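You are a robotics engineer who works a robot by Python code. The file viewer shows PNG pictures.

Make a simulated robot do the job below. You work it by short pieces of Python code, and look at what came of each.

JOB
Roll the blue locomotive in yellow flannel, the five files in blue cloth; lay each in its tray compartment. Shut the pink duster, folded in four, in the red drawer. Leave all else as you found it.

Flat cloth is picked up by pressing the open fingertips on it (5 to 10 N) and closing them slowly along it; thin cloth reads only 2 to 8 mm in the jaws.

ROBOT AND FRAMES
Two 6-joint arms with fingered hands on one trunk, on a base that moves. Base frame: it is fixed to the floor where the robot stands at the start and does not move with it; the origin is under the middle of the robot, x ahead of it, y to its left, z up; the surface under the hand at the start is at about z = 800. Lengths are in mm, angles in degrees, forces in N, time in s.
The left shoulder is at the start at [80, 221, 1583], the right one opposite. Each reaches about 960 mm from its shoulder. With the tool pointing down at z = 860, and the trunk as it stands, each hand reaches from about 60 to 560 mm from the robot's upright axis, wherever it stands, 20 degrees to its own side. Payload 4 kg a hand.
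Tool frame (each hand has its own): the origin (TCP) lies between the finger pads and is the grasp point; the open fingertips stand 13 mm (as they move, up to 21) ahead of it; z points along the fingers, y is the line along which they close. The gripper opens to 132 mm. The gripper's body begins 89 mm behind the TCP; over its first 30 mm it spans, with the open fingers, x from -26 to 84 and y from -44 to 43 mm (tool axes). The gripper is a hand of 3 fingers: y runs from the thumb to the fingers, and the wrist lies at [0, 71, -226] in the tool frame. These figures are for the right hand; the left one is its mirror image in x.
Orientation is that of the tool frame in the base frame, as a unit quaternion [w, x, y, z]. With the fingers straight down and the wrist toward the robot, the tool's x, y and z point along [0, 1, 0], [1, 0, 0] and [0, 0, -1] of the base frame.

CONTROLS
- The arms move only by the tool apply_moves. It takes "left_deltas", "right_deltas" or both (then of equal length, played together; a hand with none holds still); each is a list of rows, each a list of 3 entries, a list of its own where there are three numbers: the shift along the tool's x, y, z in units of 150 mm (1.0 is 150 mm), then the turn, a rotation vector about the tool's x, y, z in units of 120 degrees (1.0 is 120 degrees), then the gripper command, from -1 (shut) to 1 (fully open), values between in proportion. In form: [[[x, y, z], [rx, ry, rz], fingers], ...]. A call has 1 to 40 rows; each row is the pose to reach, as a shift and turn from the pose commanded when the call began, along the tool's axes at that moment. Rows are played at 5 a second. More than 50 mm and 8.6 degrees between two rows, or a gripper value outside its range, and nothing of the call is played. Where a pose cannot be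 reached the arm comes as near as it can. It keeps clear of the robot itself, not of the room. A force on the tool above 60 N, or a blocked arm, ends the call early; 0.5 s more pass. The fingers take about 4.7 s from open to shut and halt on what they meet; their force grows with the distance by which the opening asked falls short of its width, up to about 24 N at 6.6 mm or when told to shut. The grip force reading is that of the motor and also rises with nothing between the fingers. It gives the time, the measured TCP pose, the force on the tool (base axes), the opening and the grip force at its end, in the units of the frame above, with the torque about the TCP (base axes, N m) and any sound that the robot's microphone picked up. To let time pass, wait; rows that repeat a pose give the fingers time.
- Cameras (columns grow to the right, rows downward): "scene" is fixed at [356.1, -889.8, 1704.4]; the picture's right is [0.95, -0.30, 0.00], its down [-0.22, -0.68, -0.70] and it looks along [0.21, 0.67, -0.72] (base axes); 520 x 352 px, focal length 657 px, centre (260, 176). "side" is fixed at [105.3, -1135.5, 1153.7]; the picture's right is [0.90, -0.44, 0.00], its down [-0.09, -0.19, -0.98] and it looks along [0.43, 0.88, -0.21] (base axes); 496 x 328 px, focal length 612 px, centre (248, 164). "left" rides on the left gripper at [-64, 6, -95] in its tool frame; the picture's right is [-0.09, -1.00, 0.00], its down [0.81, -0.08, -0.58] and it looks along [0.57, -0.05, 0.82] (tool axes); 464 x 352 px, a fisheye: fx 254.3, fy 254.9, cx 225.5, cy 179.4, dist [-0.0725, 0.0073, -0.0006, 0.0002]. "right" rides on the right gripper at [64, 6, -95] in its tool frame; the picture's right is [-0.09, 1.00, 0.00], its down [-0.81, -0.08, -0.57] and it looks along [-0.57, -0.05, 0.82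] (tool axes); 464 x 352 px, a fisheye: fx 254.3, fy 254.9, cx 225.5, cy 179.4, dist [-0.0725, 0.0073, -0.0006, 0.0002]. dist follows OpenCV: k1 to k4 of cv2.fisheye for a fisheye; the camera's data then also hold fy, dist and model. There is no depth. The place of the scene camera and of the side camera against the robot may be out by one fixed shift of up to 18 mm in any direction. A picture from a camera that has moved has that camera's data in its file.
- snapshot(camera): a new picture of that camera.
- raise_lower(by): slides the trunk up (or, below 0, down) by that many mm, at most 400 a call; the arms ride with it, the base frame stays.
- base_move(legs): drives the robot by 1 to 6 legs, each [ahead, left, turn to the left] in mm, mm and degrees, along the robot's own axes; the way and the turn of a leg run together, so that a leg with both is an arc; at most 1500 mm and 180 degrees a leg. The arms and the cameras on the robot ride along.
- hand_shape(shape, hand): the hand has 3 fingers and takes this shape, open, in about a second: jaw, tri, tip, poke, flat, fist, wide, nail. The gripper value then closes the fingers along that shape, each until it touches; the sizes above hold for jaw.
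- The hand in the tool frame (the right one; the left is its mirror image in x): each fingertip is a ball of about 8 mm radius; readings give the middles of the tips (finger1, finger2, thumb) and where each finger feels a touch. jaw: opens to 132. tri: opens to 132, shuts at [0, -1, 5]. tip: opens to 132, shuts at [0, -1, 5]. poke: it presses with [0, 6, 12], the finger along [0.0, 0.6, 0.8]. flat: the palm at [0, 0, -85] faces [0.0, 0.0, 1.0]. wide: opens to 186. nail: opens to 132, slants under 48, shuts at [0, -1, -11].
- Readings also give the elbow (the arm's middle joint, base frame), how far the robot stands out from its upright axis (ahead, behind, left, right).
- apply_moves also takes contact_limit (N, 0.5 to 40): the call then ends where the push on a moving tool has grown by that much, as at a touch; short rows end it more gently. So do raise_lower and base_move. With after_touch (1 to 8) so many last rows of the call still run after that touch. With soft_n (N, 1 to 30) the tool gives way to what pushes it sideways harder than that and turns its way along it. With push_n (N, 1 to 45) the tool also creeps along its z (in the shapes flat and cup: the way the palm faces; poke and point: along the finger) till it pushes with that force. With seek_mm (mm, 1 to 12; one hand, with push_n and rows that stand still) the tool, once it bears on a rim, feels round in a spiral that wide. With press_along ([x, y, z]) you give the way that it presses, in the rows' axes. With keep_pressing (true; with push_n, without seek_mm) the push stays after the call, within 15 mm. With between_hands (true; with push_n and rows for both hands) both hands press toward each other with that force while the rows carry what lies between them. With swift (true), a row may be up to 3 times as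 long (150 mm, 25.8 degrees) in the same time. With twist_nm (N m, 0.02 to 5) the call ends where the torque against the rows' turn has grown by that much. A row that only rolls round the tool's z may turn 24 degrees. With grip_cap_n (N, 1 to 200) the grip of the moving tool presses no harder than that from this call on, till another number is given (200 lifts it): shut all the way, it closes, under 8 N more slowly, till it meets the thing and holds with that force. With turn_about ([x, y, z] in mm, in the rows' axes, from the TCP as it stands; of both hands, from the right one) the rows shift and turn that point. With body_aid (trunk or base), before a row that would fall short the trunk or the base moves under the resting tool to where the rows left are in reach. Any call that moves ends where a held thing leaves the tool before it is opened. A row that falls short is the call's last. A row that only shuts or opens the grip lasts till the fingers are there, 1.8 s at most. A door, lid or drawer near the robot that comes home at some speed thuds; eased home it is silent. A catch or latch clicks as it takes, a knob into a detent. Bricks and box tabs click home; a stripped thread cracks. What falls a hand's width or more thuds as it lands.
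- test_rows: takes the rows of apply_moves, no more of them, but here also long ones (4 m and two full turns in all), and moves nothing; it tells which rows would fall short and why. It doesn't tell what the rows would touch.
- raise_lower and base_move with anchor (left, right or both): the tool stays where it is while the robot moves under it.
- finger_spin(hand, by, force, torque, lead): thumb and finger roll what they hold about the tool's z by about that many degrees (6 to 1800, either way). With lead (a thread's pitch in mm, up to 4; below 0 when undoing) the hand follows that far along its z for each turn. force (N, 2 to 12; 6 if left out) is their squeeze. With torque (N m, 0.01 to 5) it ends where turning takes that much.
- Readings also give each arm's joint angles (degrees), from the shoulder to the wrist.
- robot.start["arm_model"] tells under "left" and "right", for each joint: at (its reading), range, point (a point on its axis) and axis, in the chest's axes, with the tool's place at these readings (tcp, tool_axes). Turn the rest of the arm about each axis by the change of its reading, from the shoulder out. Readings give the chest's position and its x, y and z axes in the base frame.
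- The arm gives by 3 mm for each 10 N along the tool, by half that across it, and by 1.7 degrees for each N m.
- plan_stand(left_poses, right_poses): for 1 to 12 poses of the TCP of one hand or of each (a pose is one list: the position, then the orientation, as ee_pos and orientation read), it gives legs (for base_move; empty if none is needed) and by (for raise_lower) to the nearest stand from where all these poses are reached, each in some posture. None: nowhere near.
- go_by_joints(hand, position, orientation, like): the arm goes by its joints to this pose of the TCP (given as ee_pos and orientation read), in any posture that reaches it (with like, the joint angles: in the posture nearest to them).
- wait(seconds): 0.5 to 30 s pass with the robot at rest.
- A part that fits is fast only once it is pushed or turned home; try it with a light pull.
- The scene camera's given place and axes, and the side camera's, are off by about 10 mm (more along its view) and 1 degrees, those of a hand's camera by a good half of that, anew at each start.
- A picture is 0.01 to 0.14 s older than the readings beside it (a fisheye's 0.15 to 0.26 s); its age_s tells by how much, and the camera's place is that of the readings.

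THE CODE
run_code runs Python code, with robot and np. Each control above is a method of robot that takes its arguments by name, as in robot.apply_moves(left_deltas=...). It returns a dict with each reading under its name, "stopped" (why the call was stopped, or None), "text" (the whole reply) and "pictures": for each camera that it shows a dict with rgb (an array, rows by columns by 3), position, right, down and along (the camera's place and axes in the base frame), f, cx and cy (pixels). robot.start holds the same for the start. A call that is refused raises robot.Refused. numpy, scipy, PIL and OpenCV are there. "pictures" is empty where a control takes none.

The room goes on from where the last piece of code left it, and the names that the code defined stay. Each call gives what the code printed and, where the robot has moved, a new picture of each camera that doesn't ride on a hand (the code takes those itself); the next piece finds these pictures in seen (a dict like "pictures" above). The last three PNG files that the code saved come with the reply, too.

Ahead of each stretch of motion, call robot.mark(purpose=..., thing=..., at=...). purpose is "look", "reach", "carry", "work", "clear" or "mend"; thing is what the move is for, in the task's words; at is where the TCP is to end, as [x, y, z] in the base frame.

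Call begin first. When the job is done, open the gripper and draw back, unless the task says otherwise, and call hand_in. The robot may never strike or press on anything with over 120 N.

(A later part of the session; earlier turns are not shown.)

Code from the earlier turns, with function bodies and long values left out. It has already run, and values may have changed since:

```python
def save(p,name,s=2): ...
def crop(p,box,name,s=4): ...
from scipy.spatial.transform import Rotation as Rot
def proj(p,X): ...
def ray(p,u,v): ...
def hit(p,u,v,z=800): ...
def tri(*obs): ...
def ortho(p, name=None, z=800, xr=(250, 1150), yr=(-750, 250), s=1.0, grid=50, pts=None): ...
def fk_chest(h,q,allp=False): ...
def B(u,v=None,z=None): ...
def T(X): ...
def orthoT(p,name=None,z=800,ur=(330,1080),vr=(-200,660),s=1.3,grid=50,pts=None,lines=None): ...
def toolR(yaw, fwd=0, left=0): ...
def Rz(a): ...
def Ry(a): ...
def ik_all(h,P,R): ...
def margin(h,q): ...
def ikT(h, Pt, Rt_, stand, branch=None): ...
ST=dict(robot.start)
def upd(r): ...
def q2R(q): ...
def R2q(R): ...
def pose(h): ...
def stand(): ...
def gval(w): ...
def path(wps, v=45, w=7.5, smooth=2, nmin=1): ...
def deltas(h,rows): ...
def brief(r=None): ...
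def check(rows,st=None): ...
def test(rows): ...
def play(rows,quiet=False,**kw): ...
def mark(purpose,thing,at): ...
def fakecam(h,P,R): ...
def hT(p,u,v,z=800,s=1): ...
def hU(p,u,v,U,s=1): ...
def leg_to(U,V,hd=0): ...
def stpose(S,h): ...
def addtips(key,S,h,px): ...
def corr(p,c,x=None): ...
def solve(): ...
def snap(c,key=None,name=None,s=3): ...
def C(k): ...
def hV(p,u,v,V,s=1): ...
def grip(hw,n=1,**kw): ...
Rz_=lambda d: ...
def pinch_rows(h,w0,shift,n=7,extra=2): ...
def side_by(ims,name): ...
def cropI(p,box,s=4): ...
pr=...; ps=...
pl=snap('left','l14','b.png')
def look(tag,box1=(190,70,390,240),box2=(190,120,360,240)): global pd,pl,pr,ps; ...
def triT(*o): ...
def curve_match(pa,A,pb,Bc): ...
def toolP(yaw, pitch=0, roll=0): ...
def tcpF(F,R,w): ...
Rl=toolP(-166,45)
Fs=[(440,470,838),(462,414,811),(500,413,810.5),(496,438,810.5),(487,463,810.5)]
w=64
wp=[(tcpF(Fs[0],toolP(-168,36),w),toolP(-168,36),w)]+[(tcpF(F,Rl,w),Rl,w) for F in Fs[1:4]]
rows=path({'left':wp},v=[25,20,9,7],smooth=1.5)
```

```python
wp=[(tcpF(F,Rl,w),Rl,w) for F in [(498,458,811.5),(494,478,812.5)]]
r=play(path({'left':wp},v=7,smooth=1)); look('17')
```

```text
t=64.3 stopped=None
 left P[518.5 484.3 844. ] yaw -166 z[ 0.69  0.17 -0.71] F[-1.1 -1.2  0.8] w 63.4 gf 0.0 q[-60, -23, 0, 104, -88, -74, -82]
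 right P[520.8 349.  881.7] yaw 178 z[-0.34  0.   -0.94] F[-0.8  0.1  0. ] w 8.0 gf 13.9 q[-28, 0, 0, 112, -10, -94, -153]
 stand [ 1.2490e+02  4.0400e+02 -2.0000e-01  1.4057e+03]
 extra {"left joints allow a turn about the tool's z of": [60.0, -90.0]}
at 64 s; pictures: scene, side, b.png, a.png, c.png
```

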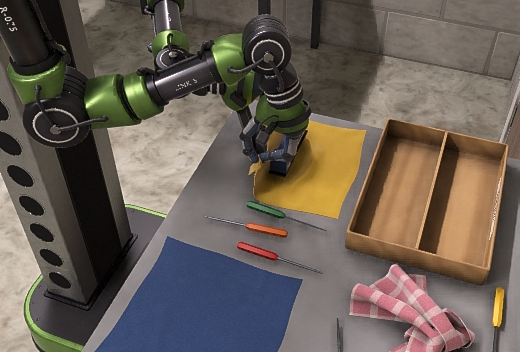

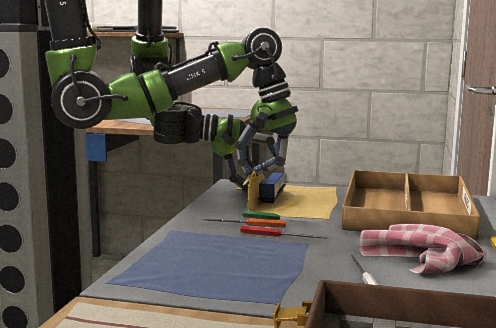

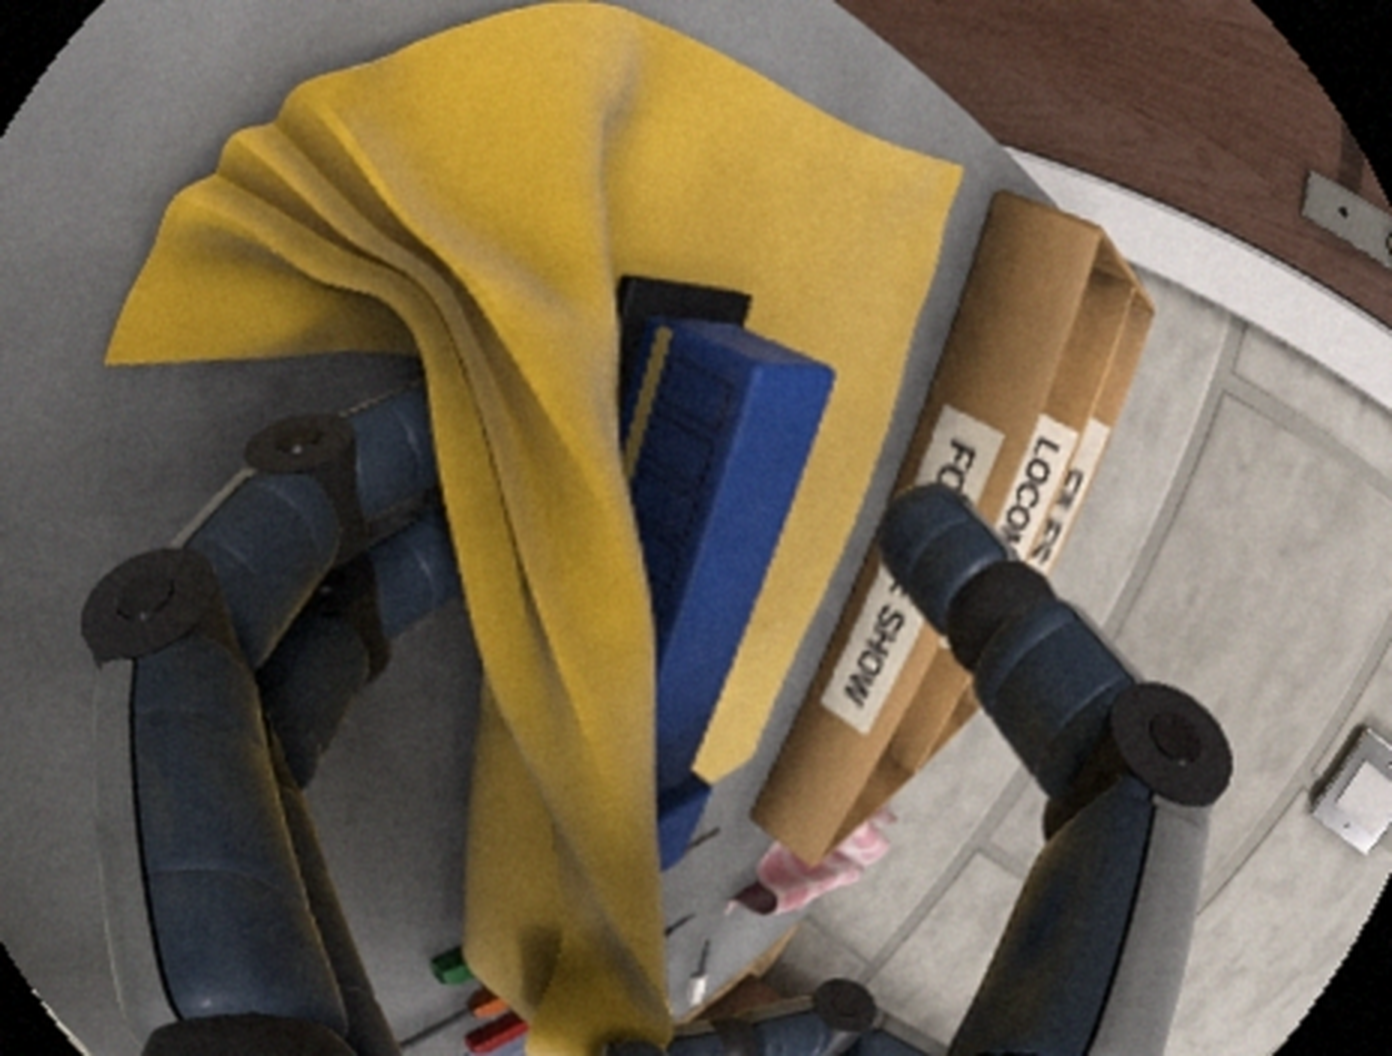

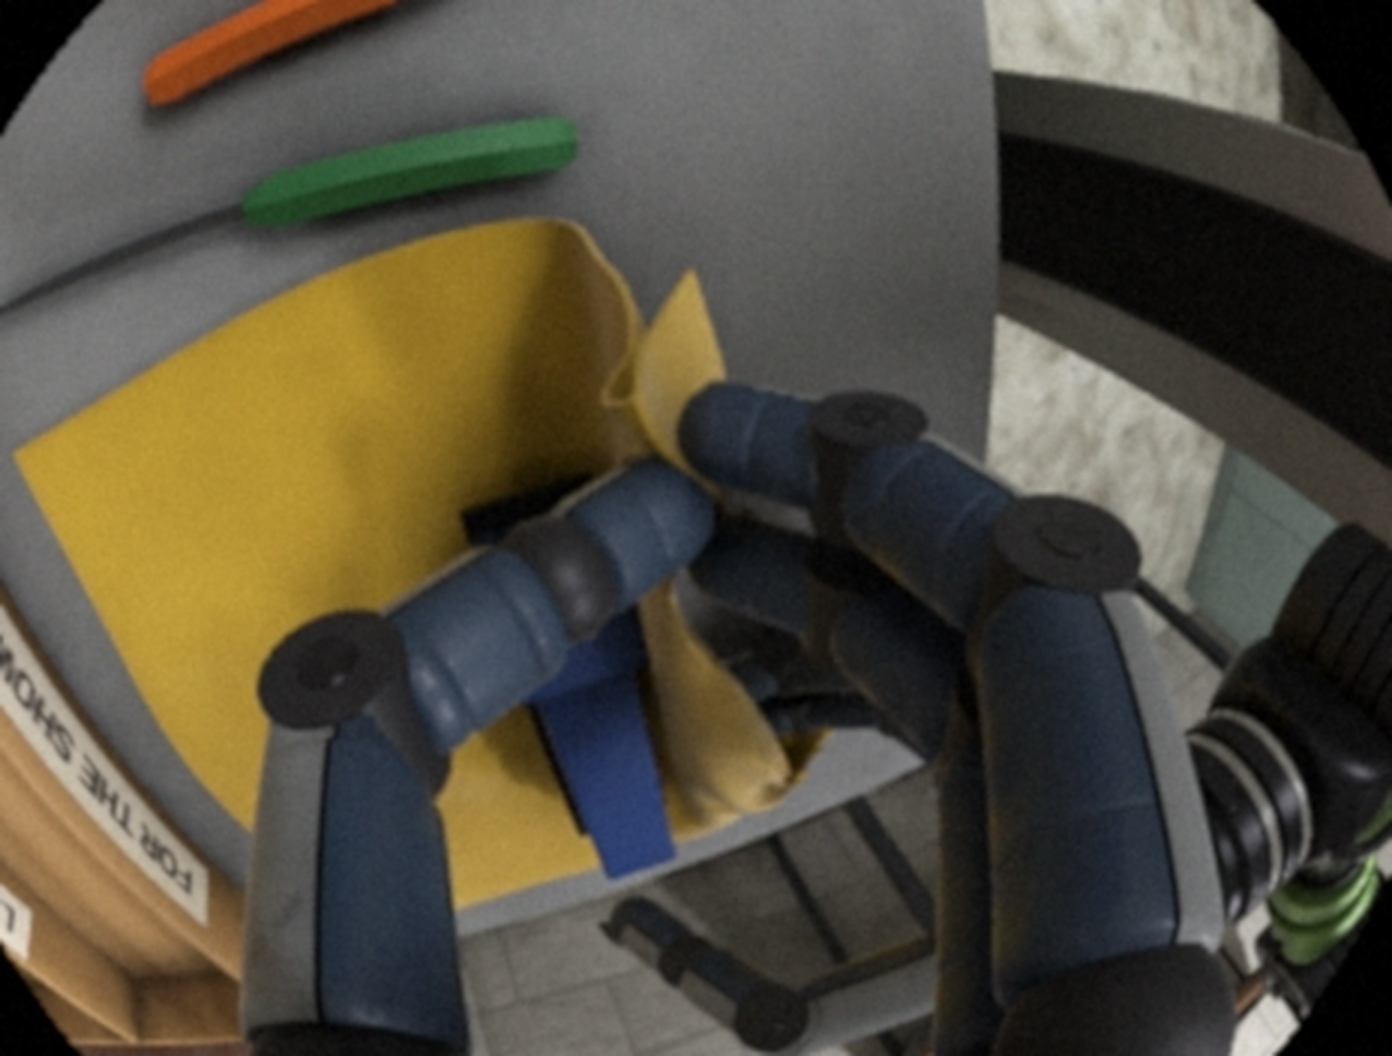

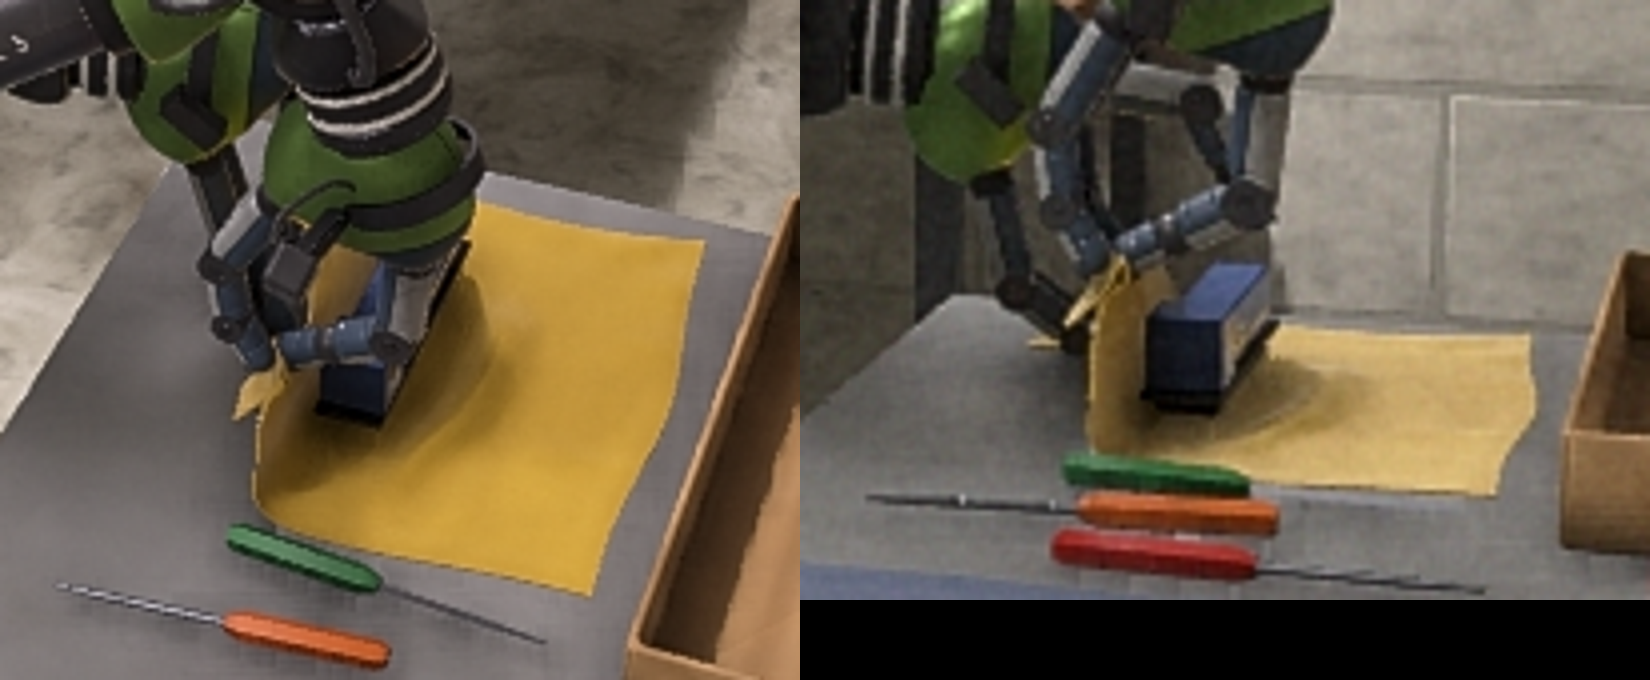

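```python
P,R=pose('left'); P1=np.array([504,481,834.])
rows={'left':[(P+(P1-P)*min(k/11,1),R,0) for k in range(1,15)]}
r=play(rows,grip_cap_n=14); print(ST['left_fingertips']); look('18')
```

```text
t=67.7 stopped=None
 left P[503.4 481.5 836.8] yaw -165 z[ 0.69  0.17 -0.7 ] F[-1.9  0.6  7.6] w 5.1 gf 5.6 q[-64, -23, 0, 102, -88, -78, -80]
 right P[520.3 349.2 881.8] yaw 178 z[-0.34  0.   -0.94] F[-0.7  0.1 -0.2] w 8.0 gf 14.0 q[-28, 0, 0, 112, -10, -93, -153]
 stand [ 1.2400e+02  4.0420e+02 -2.0000e-01  1.4058e+03]
 extra {'left_mean force': [-0.58, 0.79, 6.08], 'left_touch': [None, None, [5.8, -21.1, 14.0]], 'right_mean force': [-0.71, 0.64, 0.01], "left joints allow a turn about the tool's z of": [60.0, -80.0]}
[[-11.9, -2.0, 3.9], [11.8, 0.2, 4.4], [-0.2, -20.9, 4.4]]
at 68 s; pictures: scene, side, b.png, a.png, c.png
```

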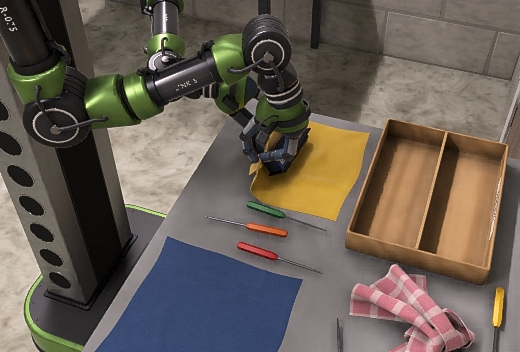

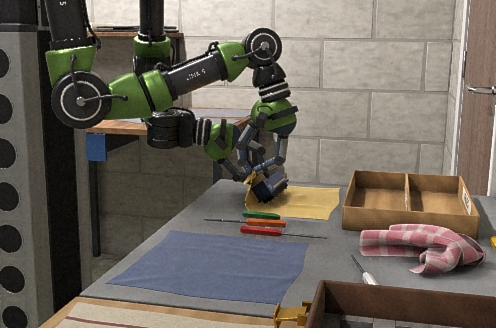

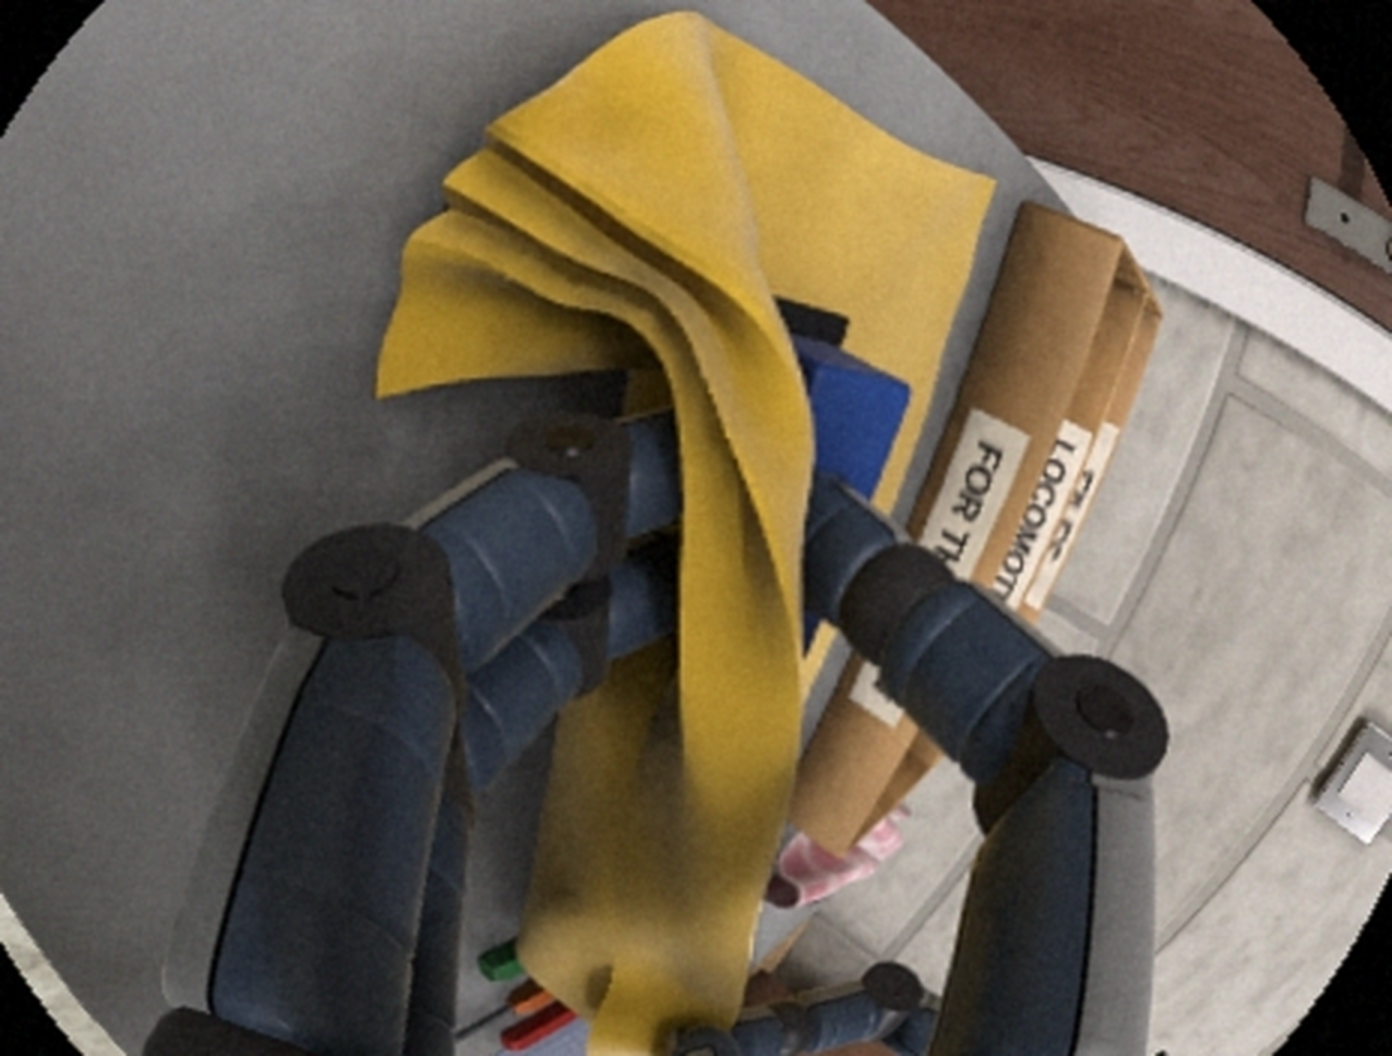

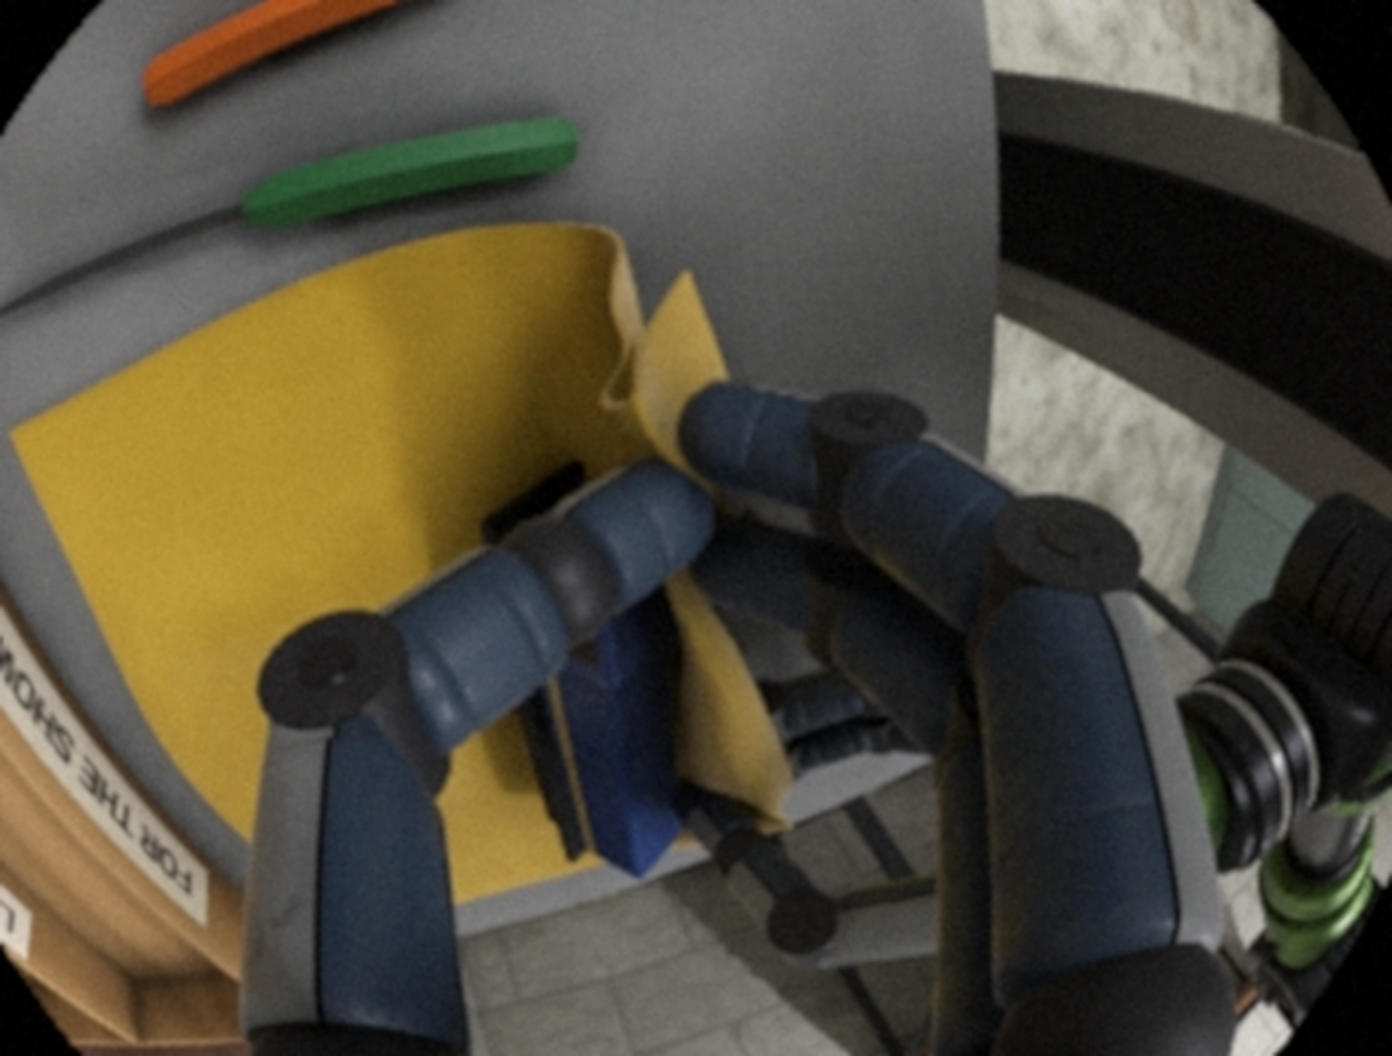

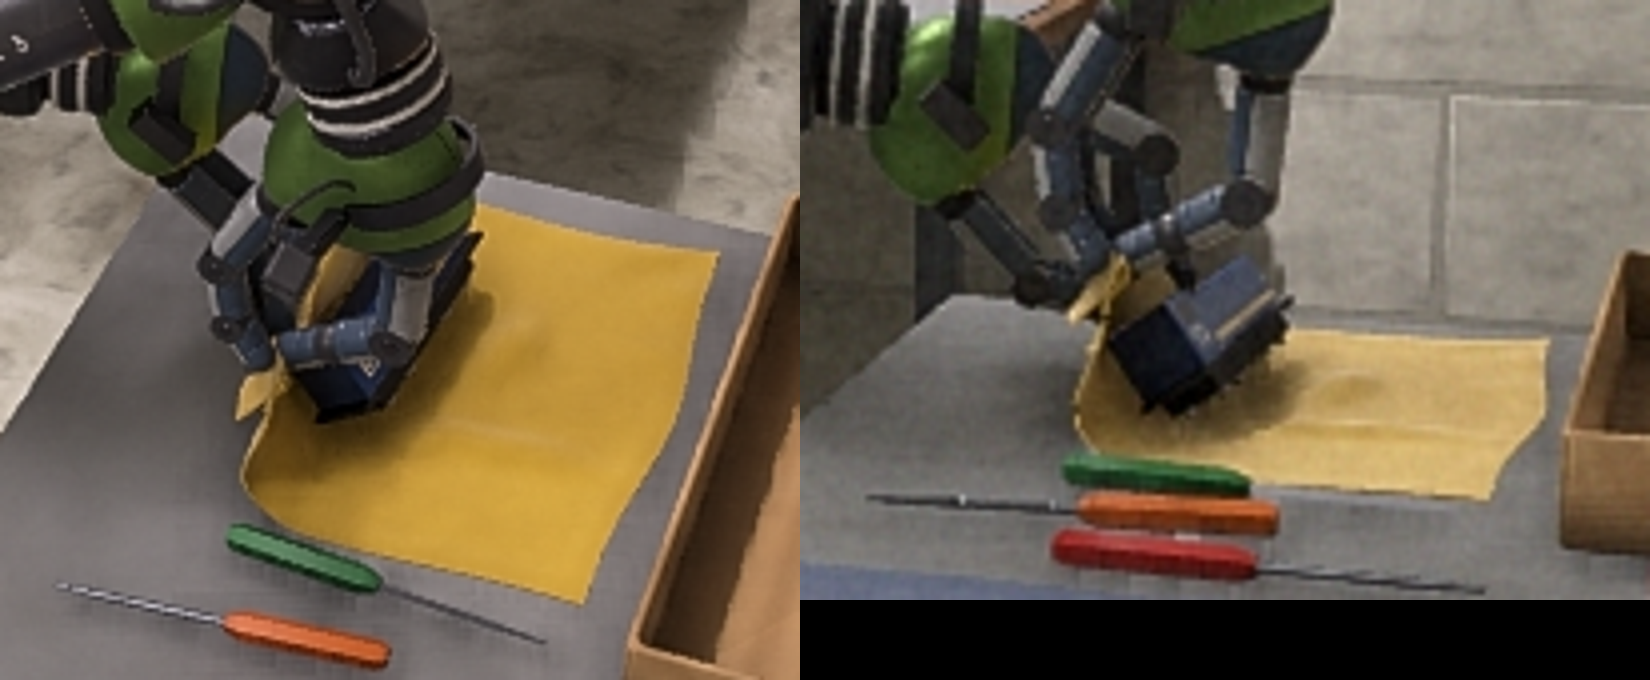

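```python
P,R=pose('left')
mark('mend','ease the locomotive upright and grip the flannel',(527,484,858))
rows={'left':[(np.array(q,float),R,0) for q in [(510,482.5,839.5),(517,483.5,842.5),(523,484,848),(526,484,856),(526,484,860),(526,484,860),(526,484,860)]]}
r=play(rows); print(ST['left_fingertips']); look('19')
```

```text
t=70.3 stopped=None
 left P[526.6 483.7 857. ] yaw -166 z[ 0.69  0.17 -0.71] F[-1.  -1.5  0.1] w 0.3 gf 11.2 q[-58, -23, 0, 106, -87, -72, -84]
 right P[520.8 349.  881.7] yaw 178 z[-0.34  0.   -0.94] F[-1.1  0.1  0.1] w 8.0 gf 14.2 q[-28, 0, 0, 112, -10, -94, -153]
 stand [ 1.2490e+02  4.0390e+02 -2.0000e-01  1.4057e+03]
 extra {'left_mean force': [-1.61, -0.29, 0.13], 'right_mean force': [-0.7, 0.66, 0.0], "left joints allow a turn about the tool's z of": [60.0, -90.0]}
[[-11.9, -2.0, 3.9], [12.4, -1.9, 3.9], [1.0, -13.5, 1.8]]
at 70 s; pictures: scene, side, b.png, a.png, c.png
```

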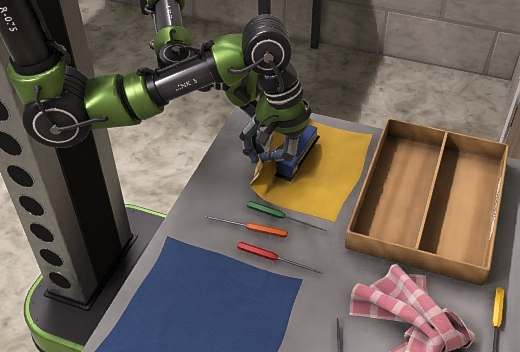

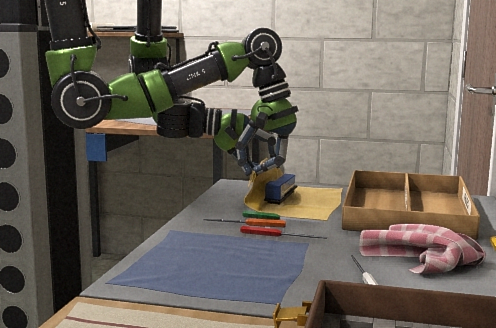

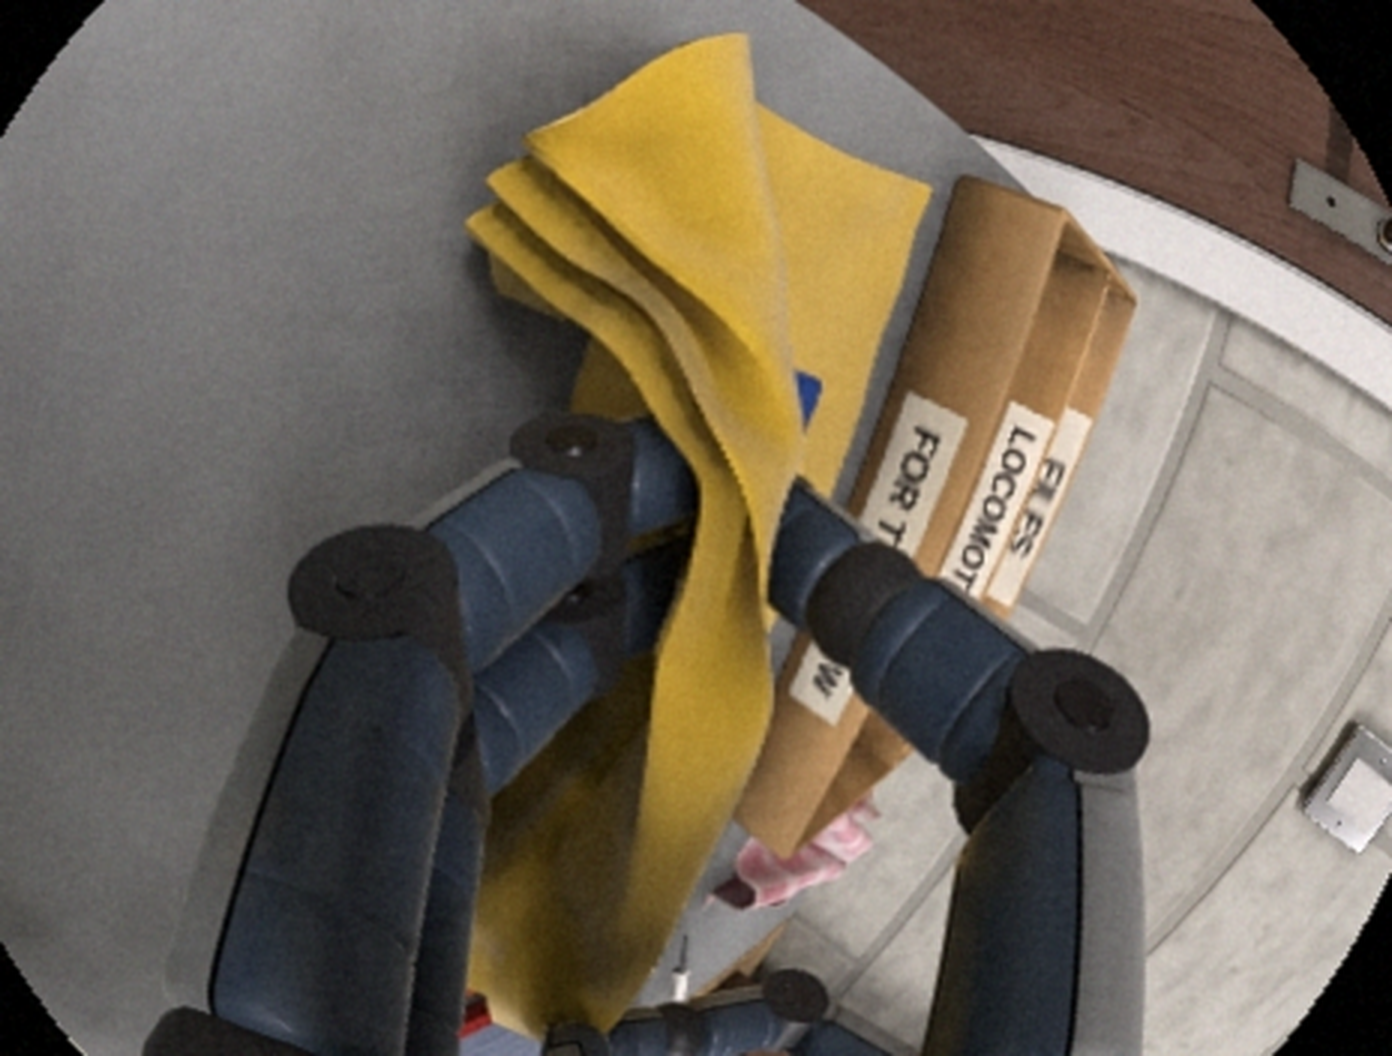

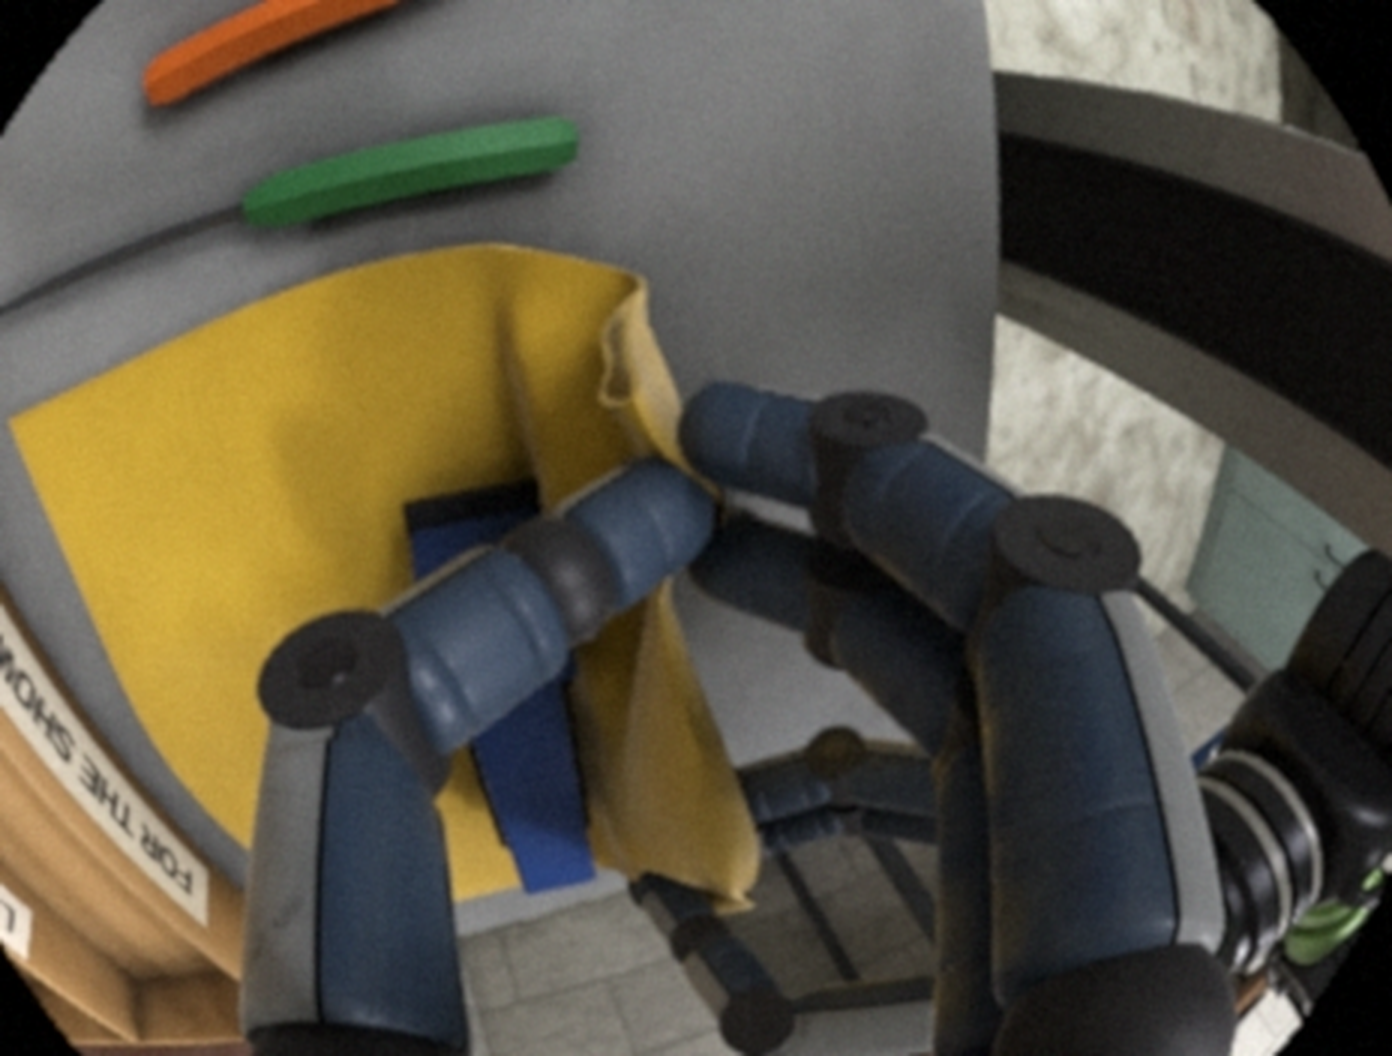

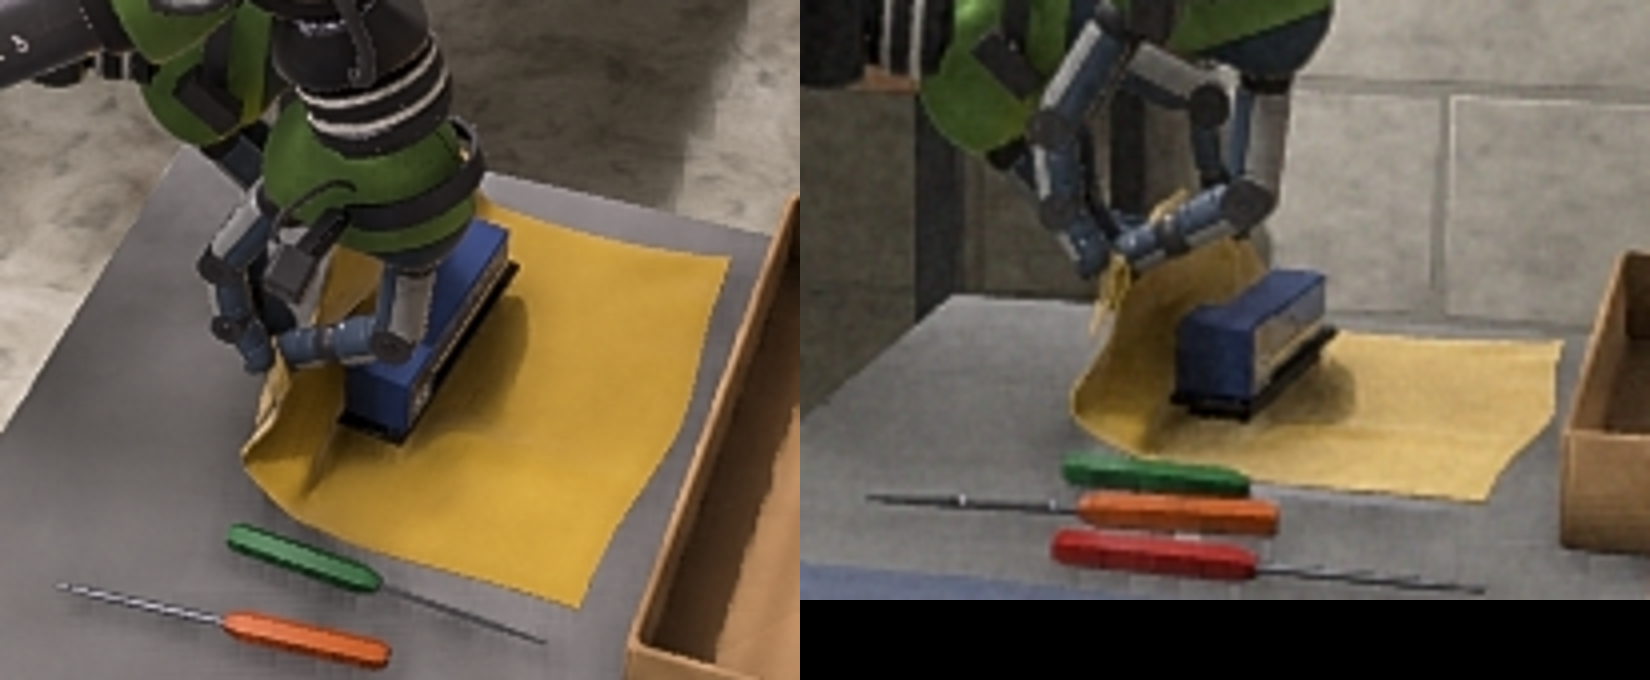

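```python
side_by([orthoT(ps,z=802,ur=(440,720),vr=(280,610),s=2.2,grid=20),orthoT(ps,z=816,ur=(440,720),vr=(280,610),s=2.2,grid=20)],'c.png')
print([hT(pr,u,v,816,3) for u,v in [(405,503),(535,480)]],[hT(pr,u,v,841,3) for u,v in [(528,891),(595,880)]])
```

```text
[array([570.5, 367.8, 816. ]), array([538.9, 372.4, 816. ])] [array([581.7, 500.8, 841. ]), array([559.4, 506.7, 841. ])]
at 70 s; pictures: c.png
```

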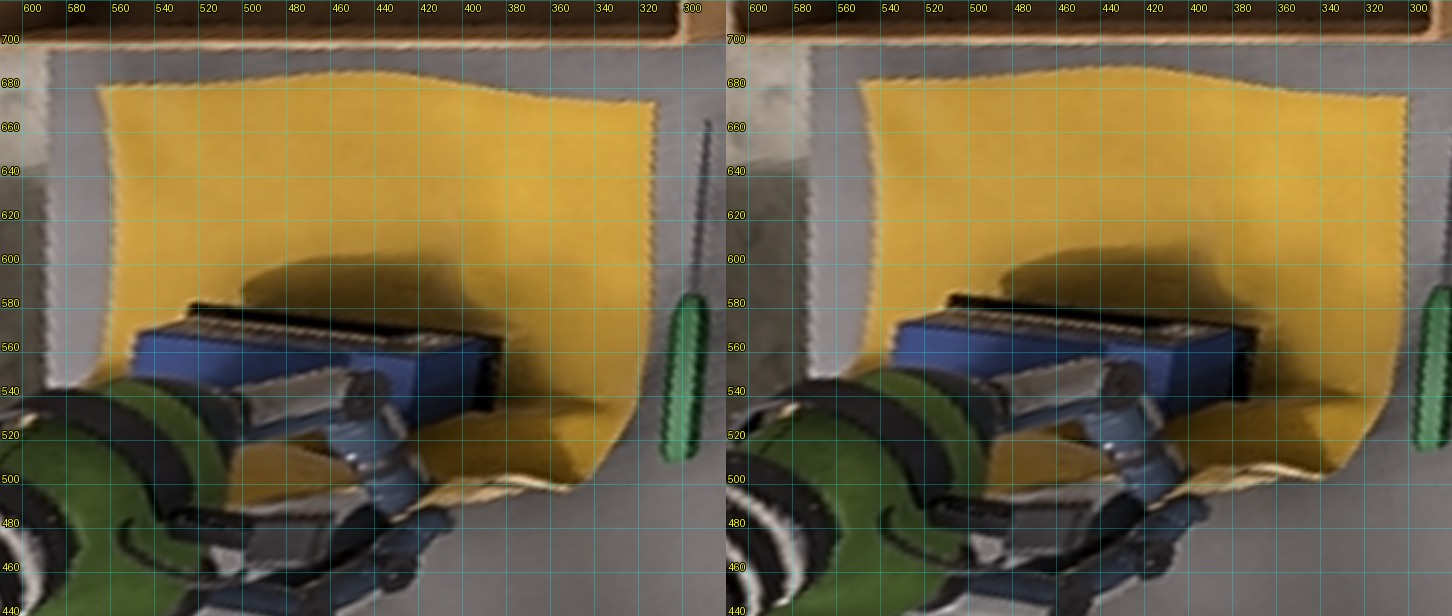

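```python
def tcpC(Cp,R,off): return np.array(Cp,float)-R@np.array(off,float)
offL=(0,-7.5,3)
La=[((548,485,868),toolP(-170,28)),((570,486,866),toolP(-174,3)),((586,486,857),toolP(-176,-25))]
wps={'left':[(tcpC(c,R,offL),R,0) for c,R in La],
     'right':[((545,347,885),toolR(180,-26),0),((570,345,872),toolR(180,-33),0),((585,345,852),toolR(180,-40),0)]}
rows=path(wps,v=11,w=6); check(rows); r=test(rows)
if 'fall short' not in r['text']:
    mark('work','roll the near edge of the yellow flannel over the locomotive',(585,345,852))
    r=play(rows); look('20')
```

```text
left n 14 min margin 13.7 end q [-18, 9, 0, 97, -6, -91, -158]
right n 14 min margin 10.7 end q [-19, 19, 0, 78, 0, -97, -161]
every row is in reach
left fingertips at the last pose, as now bent (base frame): [[763.0, 22.0, 859.0], [749.0, 2.0, 859.0], [766.0, 6.0, 855.0]]
right fingertips at the last pose, as now bent (base frame): [[658.0, -105.0, 854.0], [674.0, -86.0, 853.0], [674.0, -102.0, 849.0]]
t=73.6 stopped=None
 left P[580.2 484.8 863.2] yaw -176 z[-0.42 -0.03 -0.91] F[-1.3 -0.4 -0.7] w 0.0 gf 14.2 q[-18, 8, 0, 99, -6, -92, -158]
 right P[584.9 345.  851.7] yaw -180 z[-0.65 -0.   -0.76] F[-1.3  1.   0.7] w 8.0 gf 14.1 q[-19, 18, 0, 79, 0, -98, -161]
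 stand [ 1.2680e+02  4.0370e+02 -2.0000e-01  1.4057e+03]
 extra {"left joints allow a turn about the tool's z of": [10.0, -50.0], "right joints allow a turn about the tool's z of": [50.0, -10.0]}
at 74 s; pictures: scene, side, b.png, a.png, c.png
```

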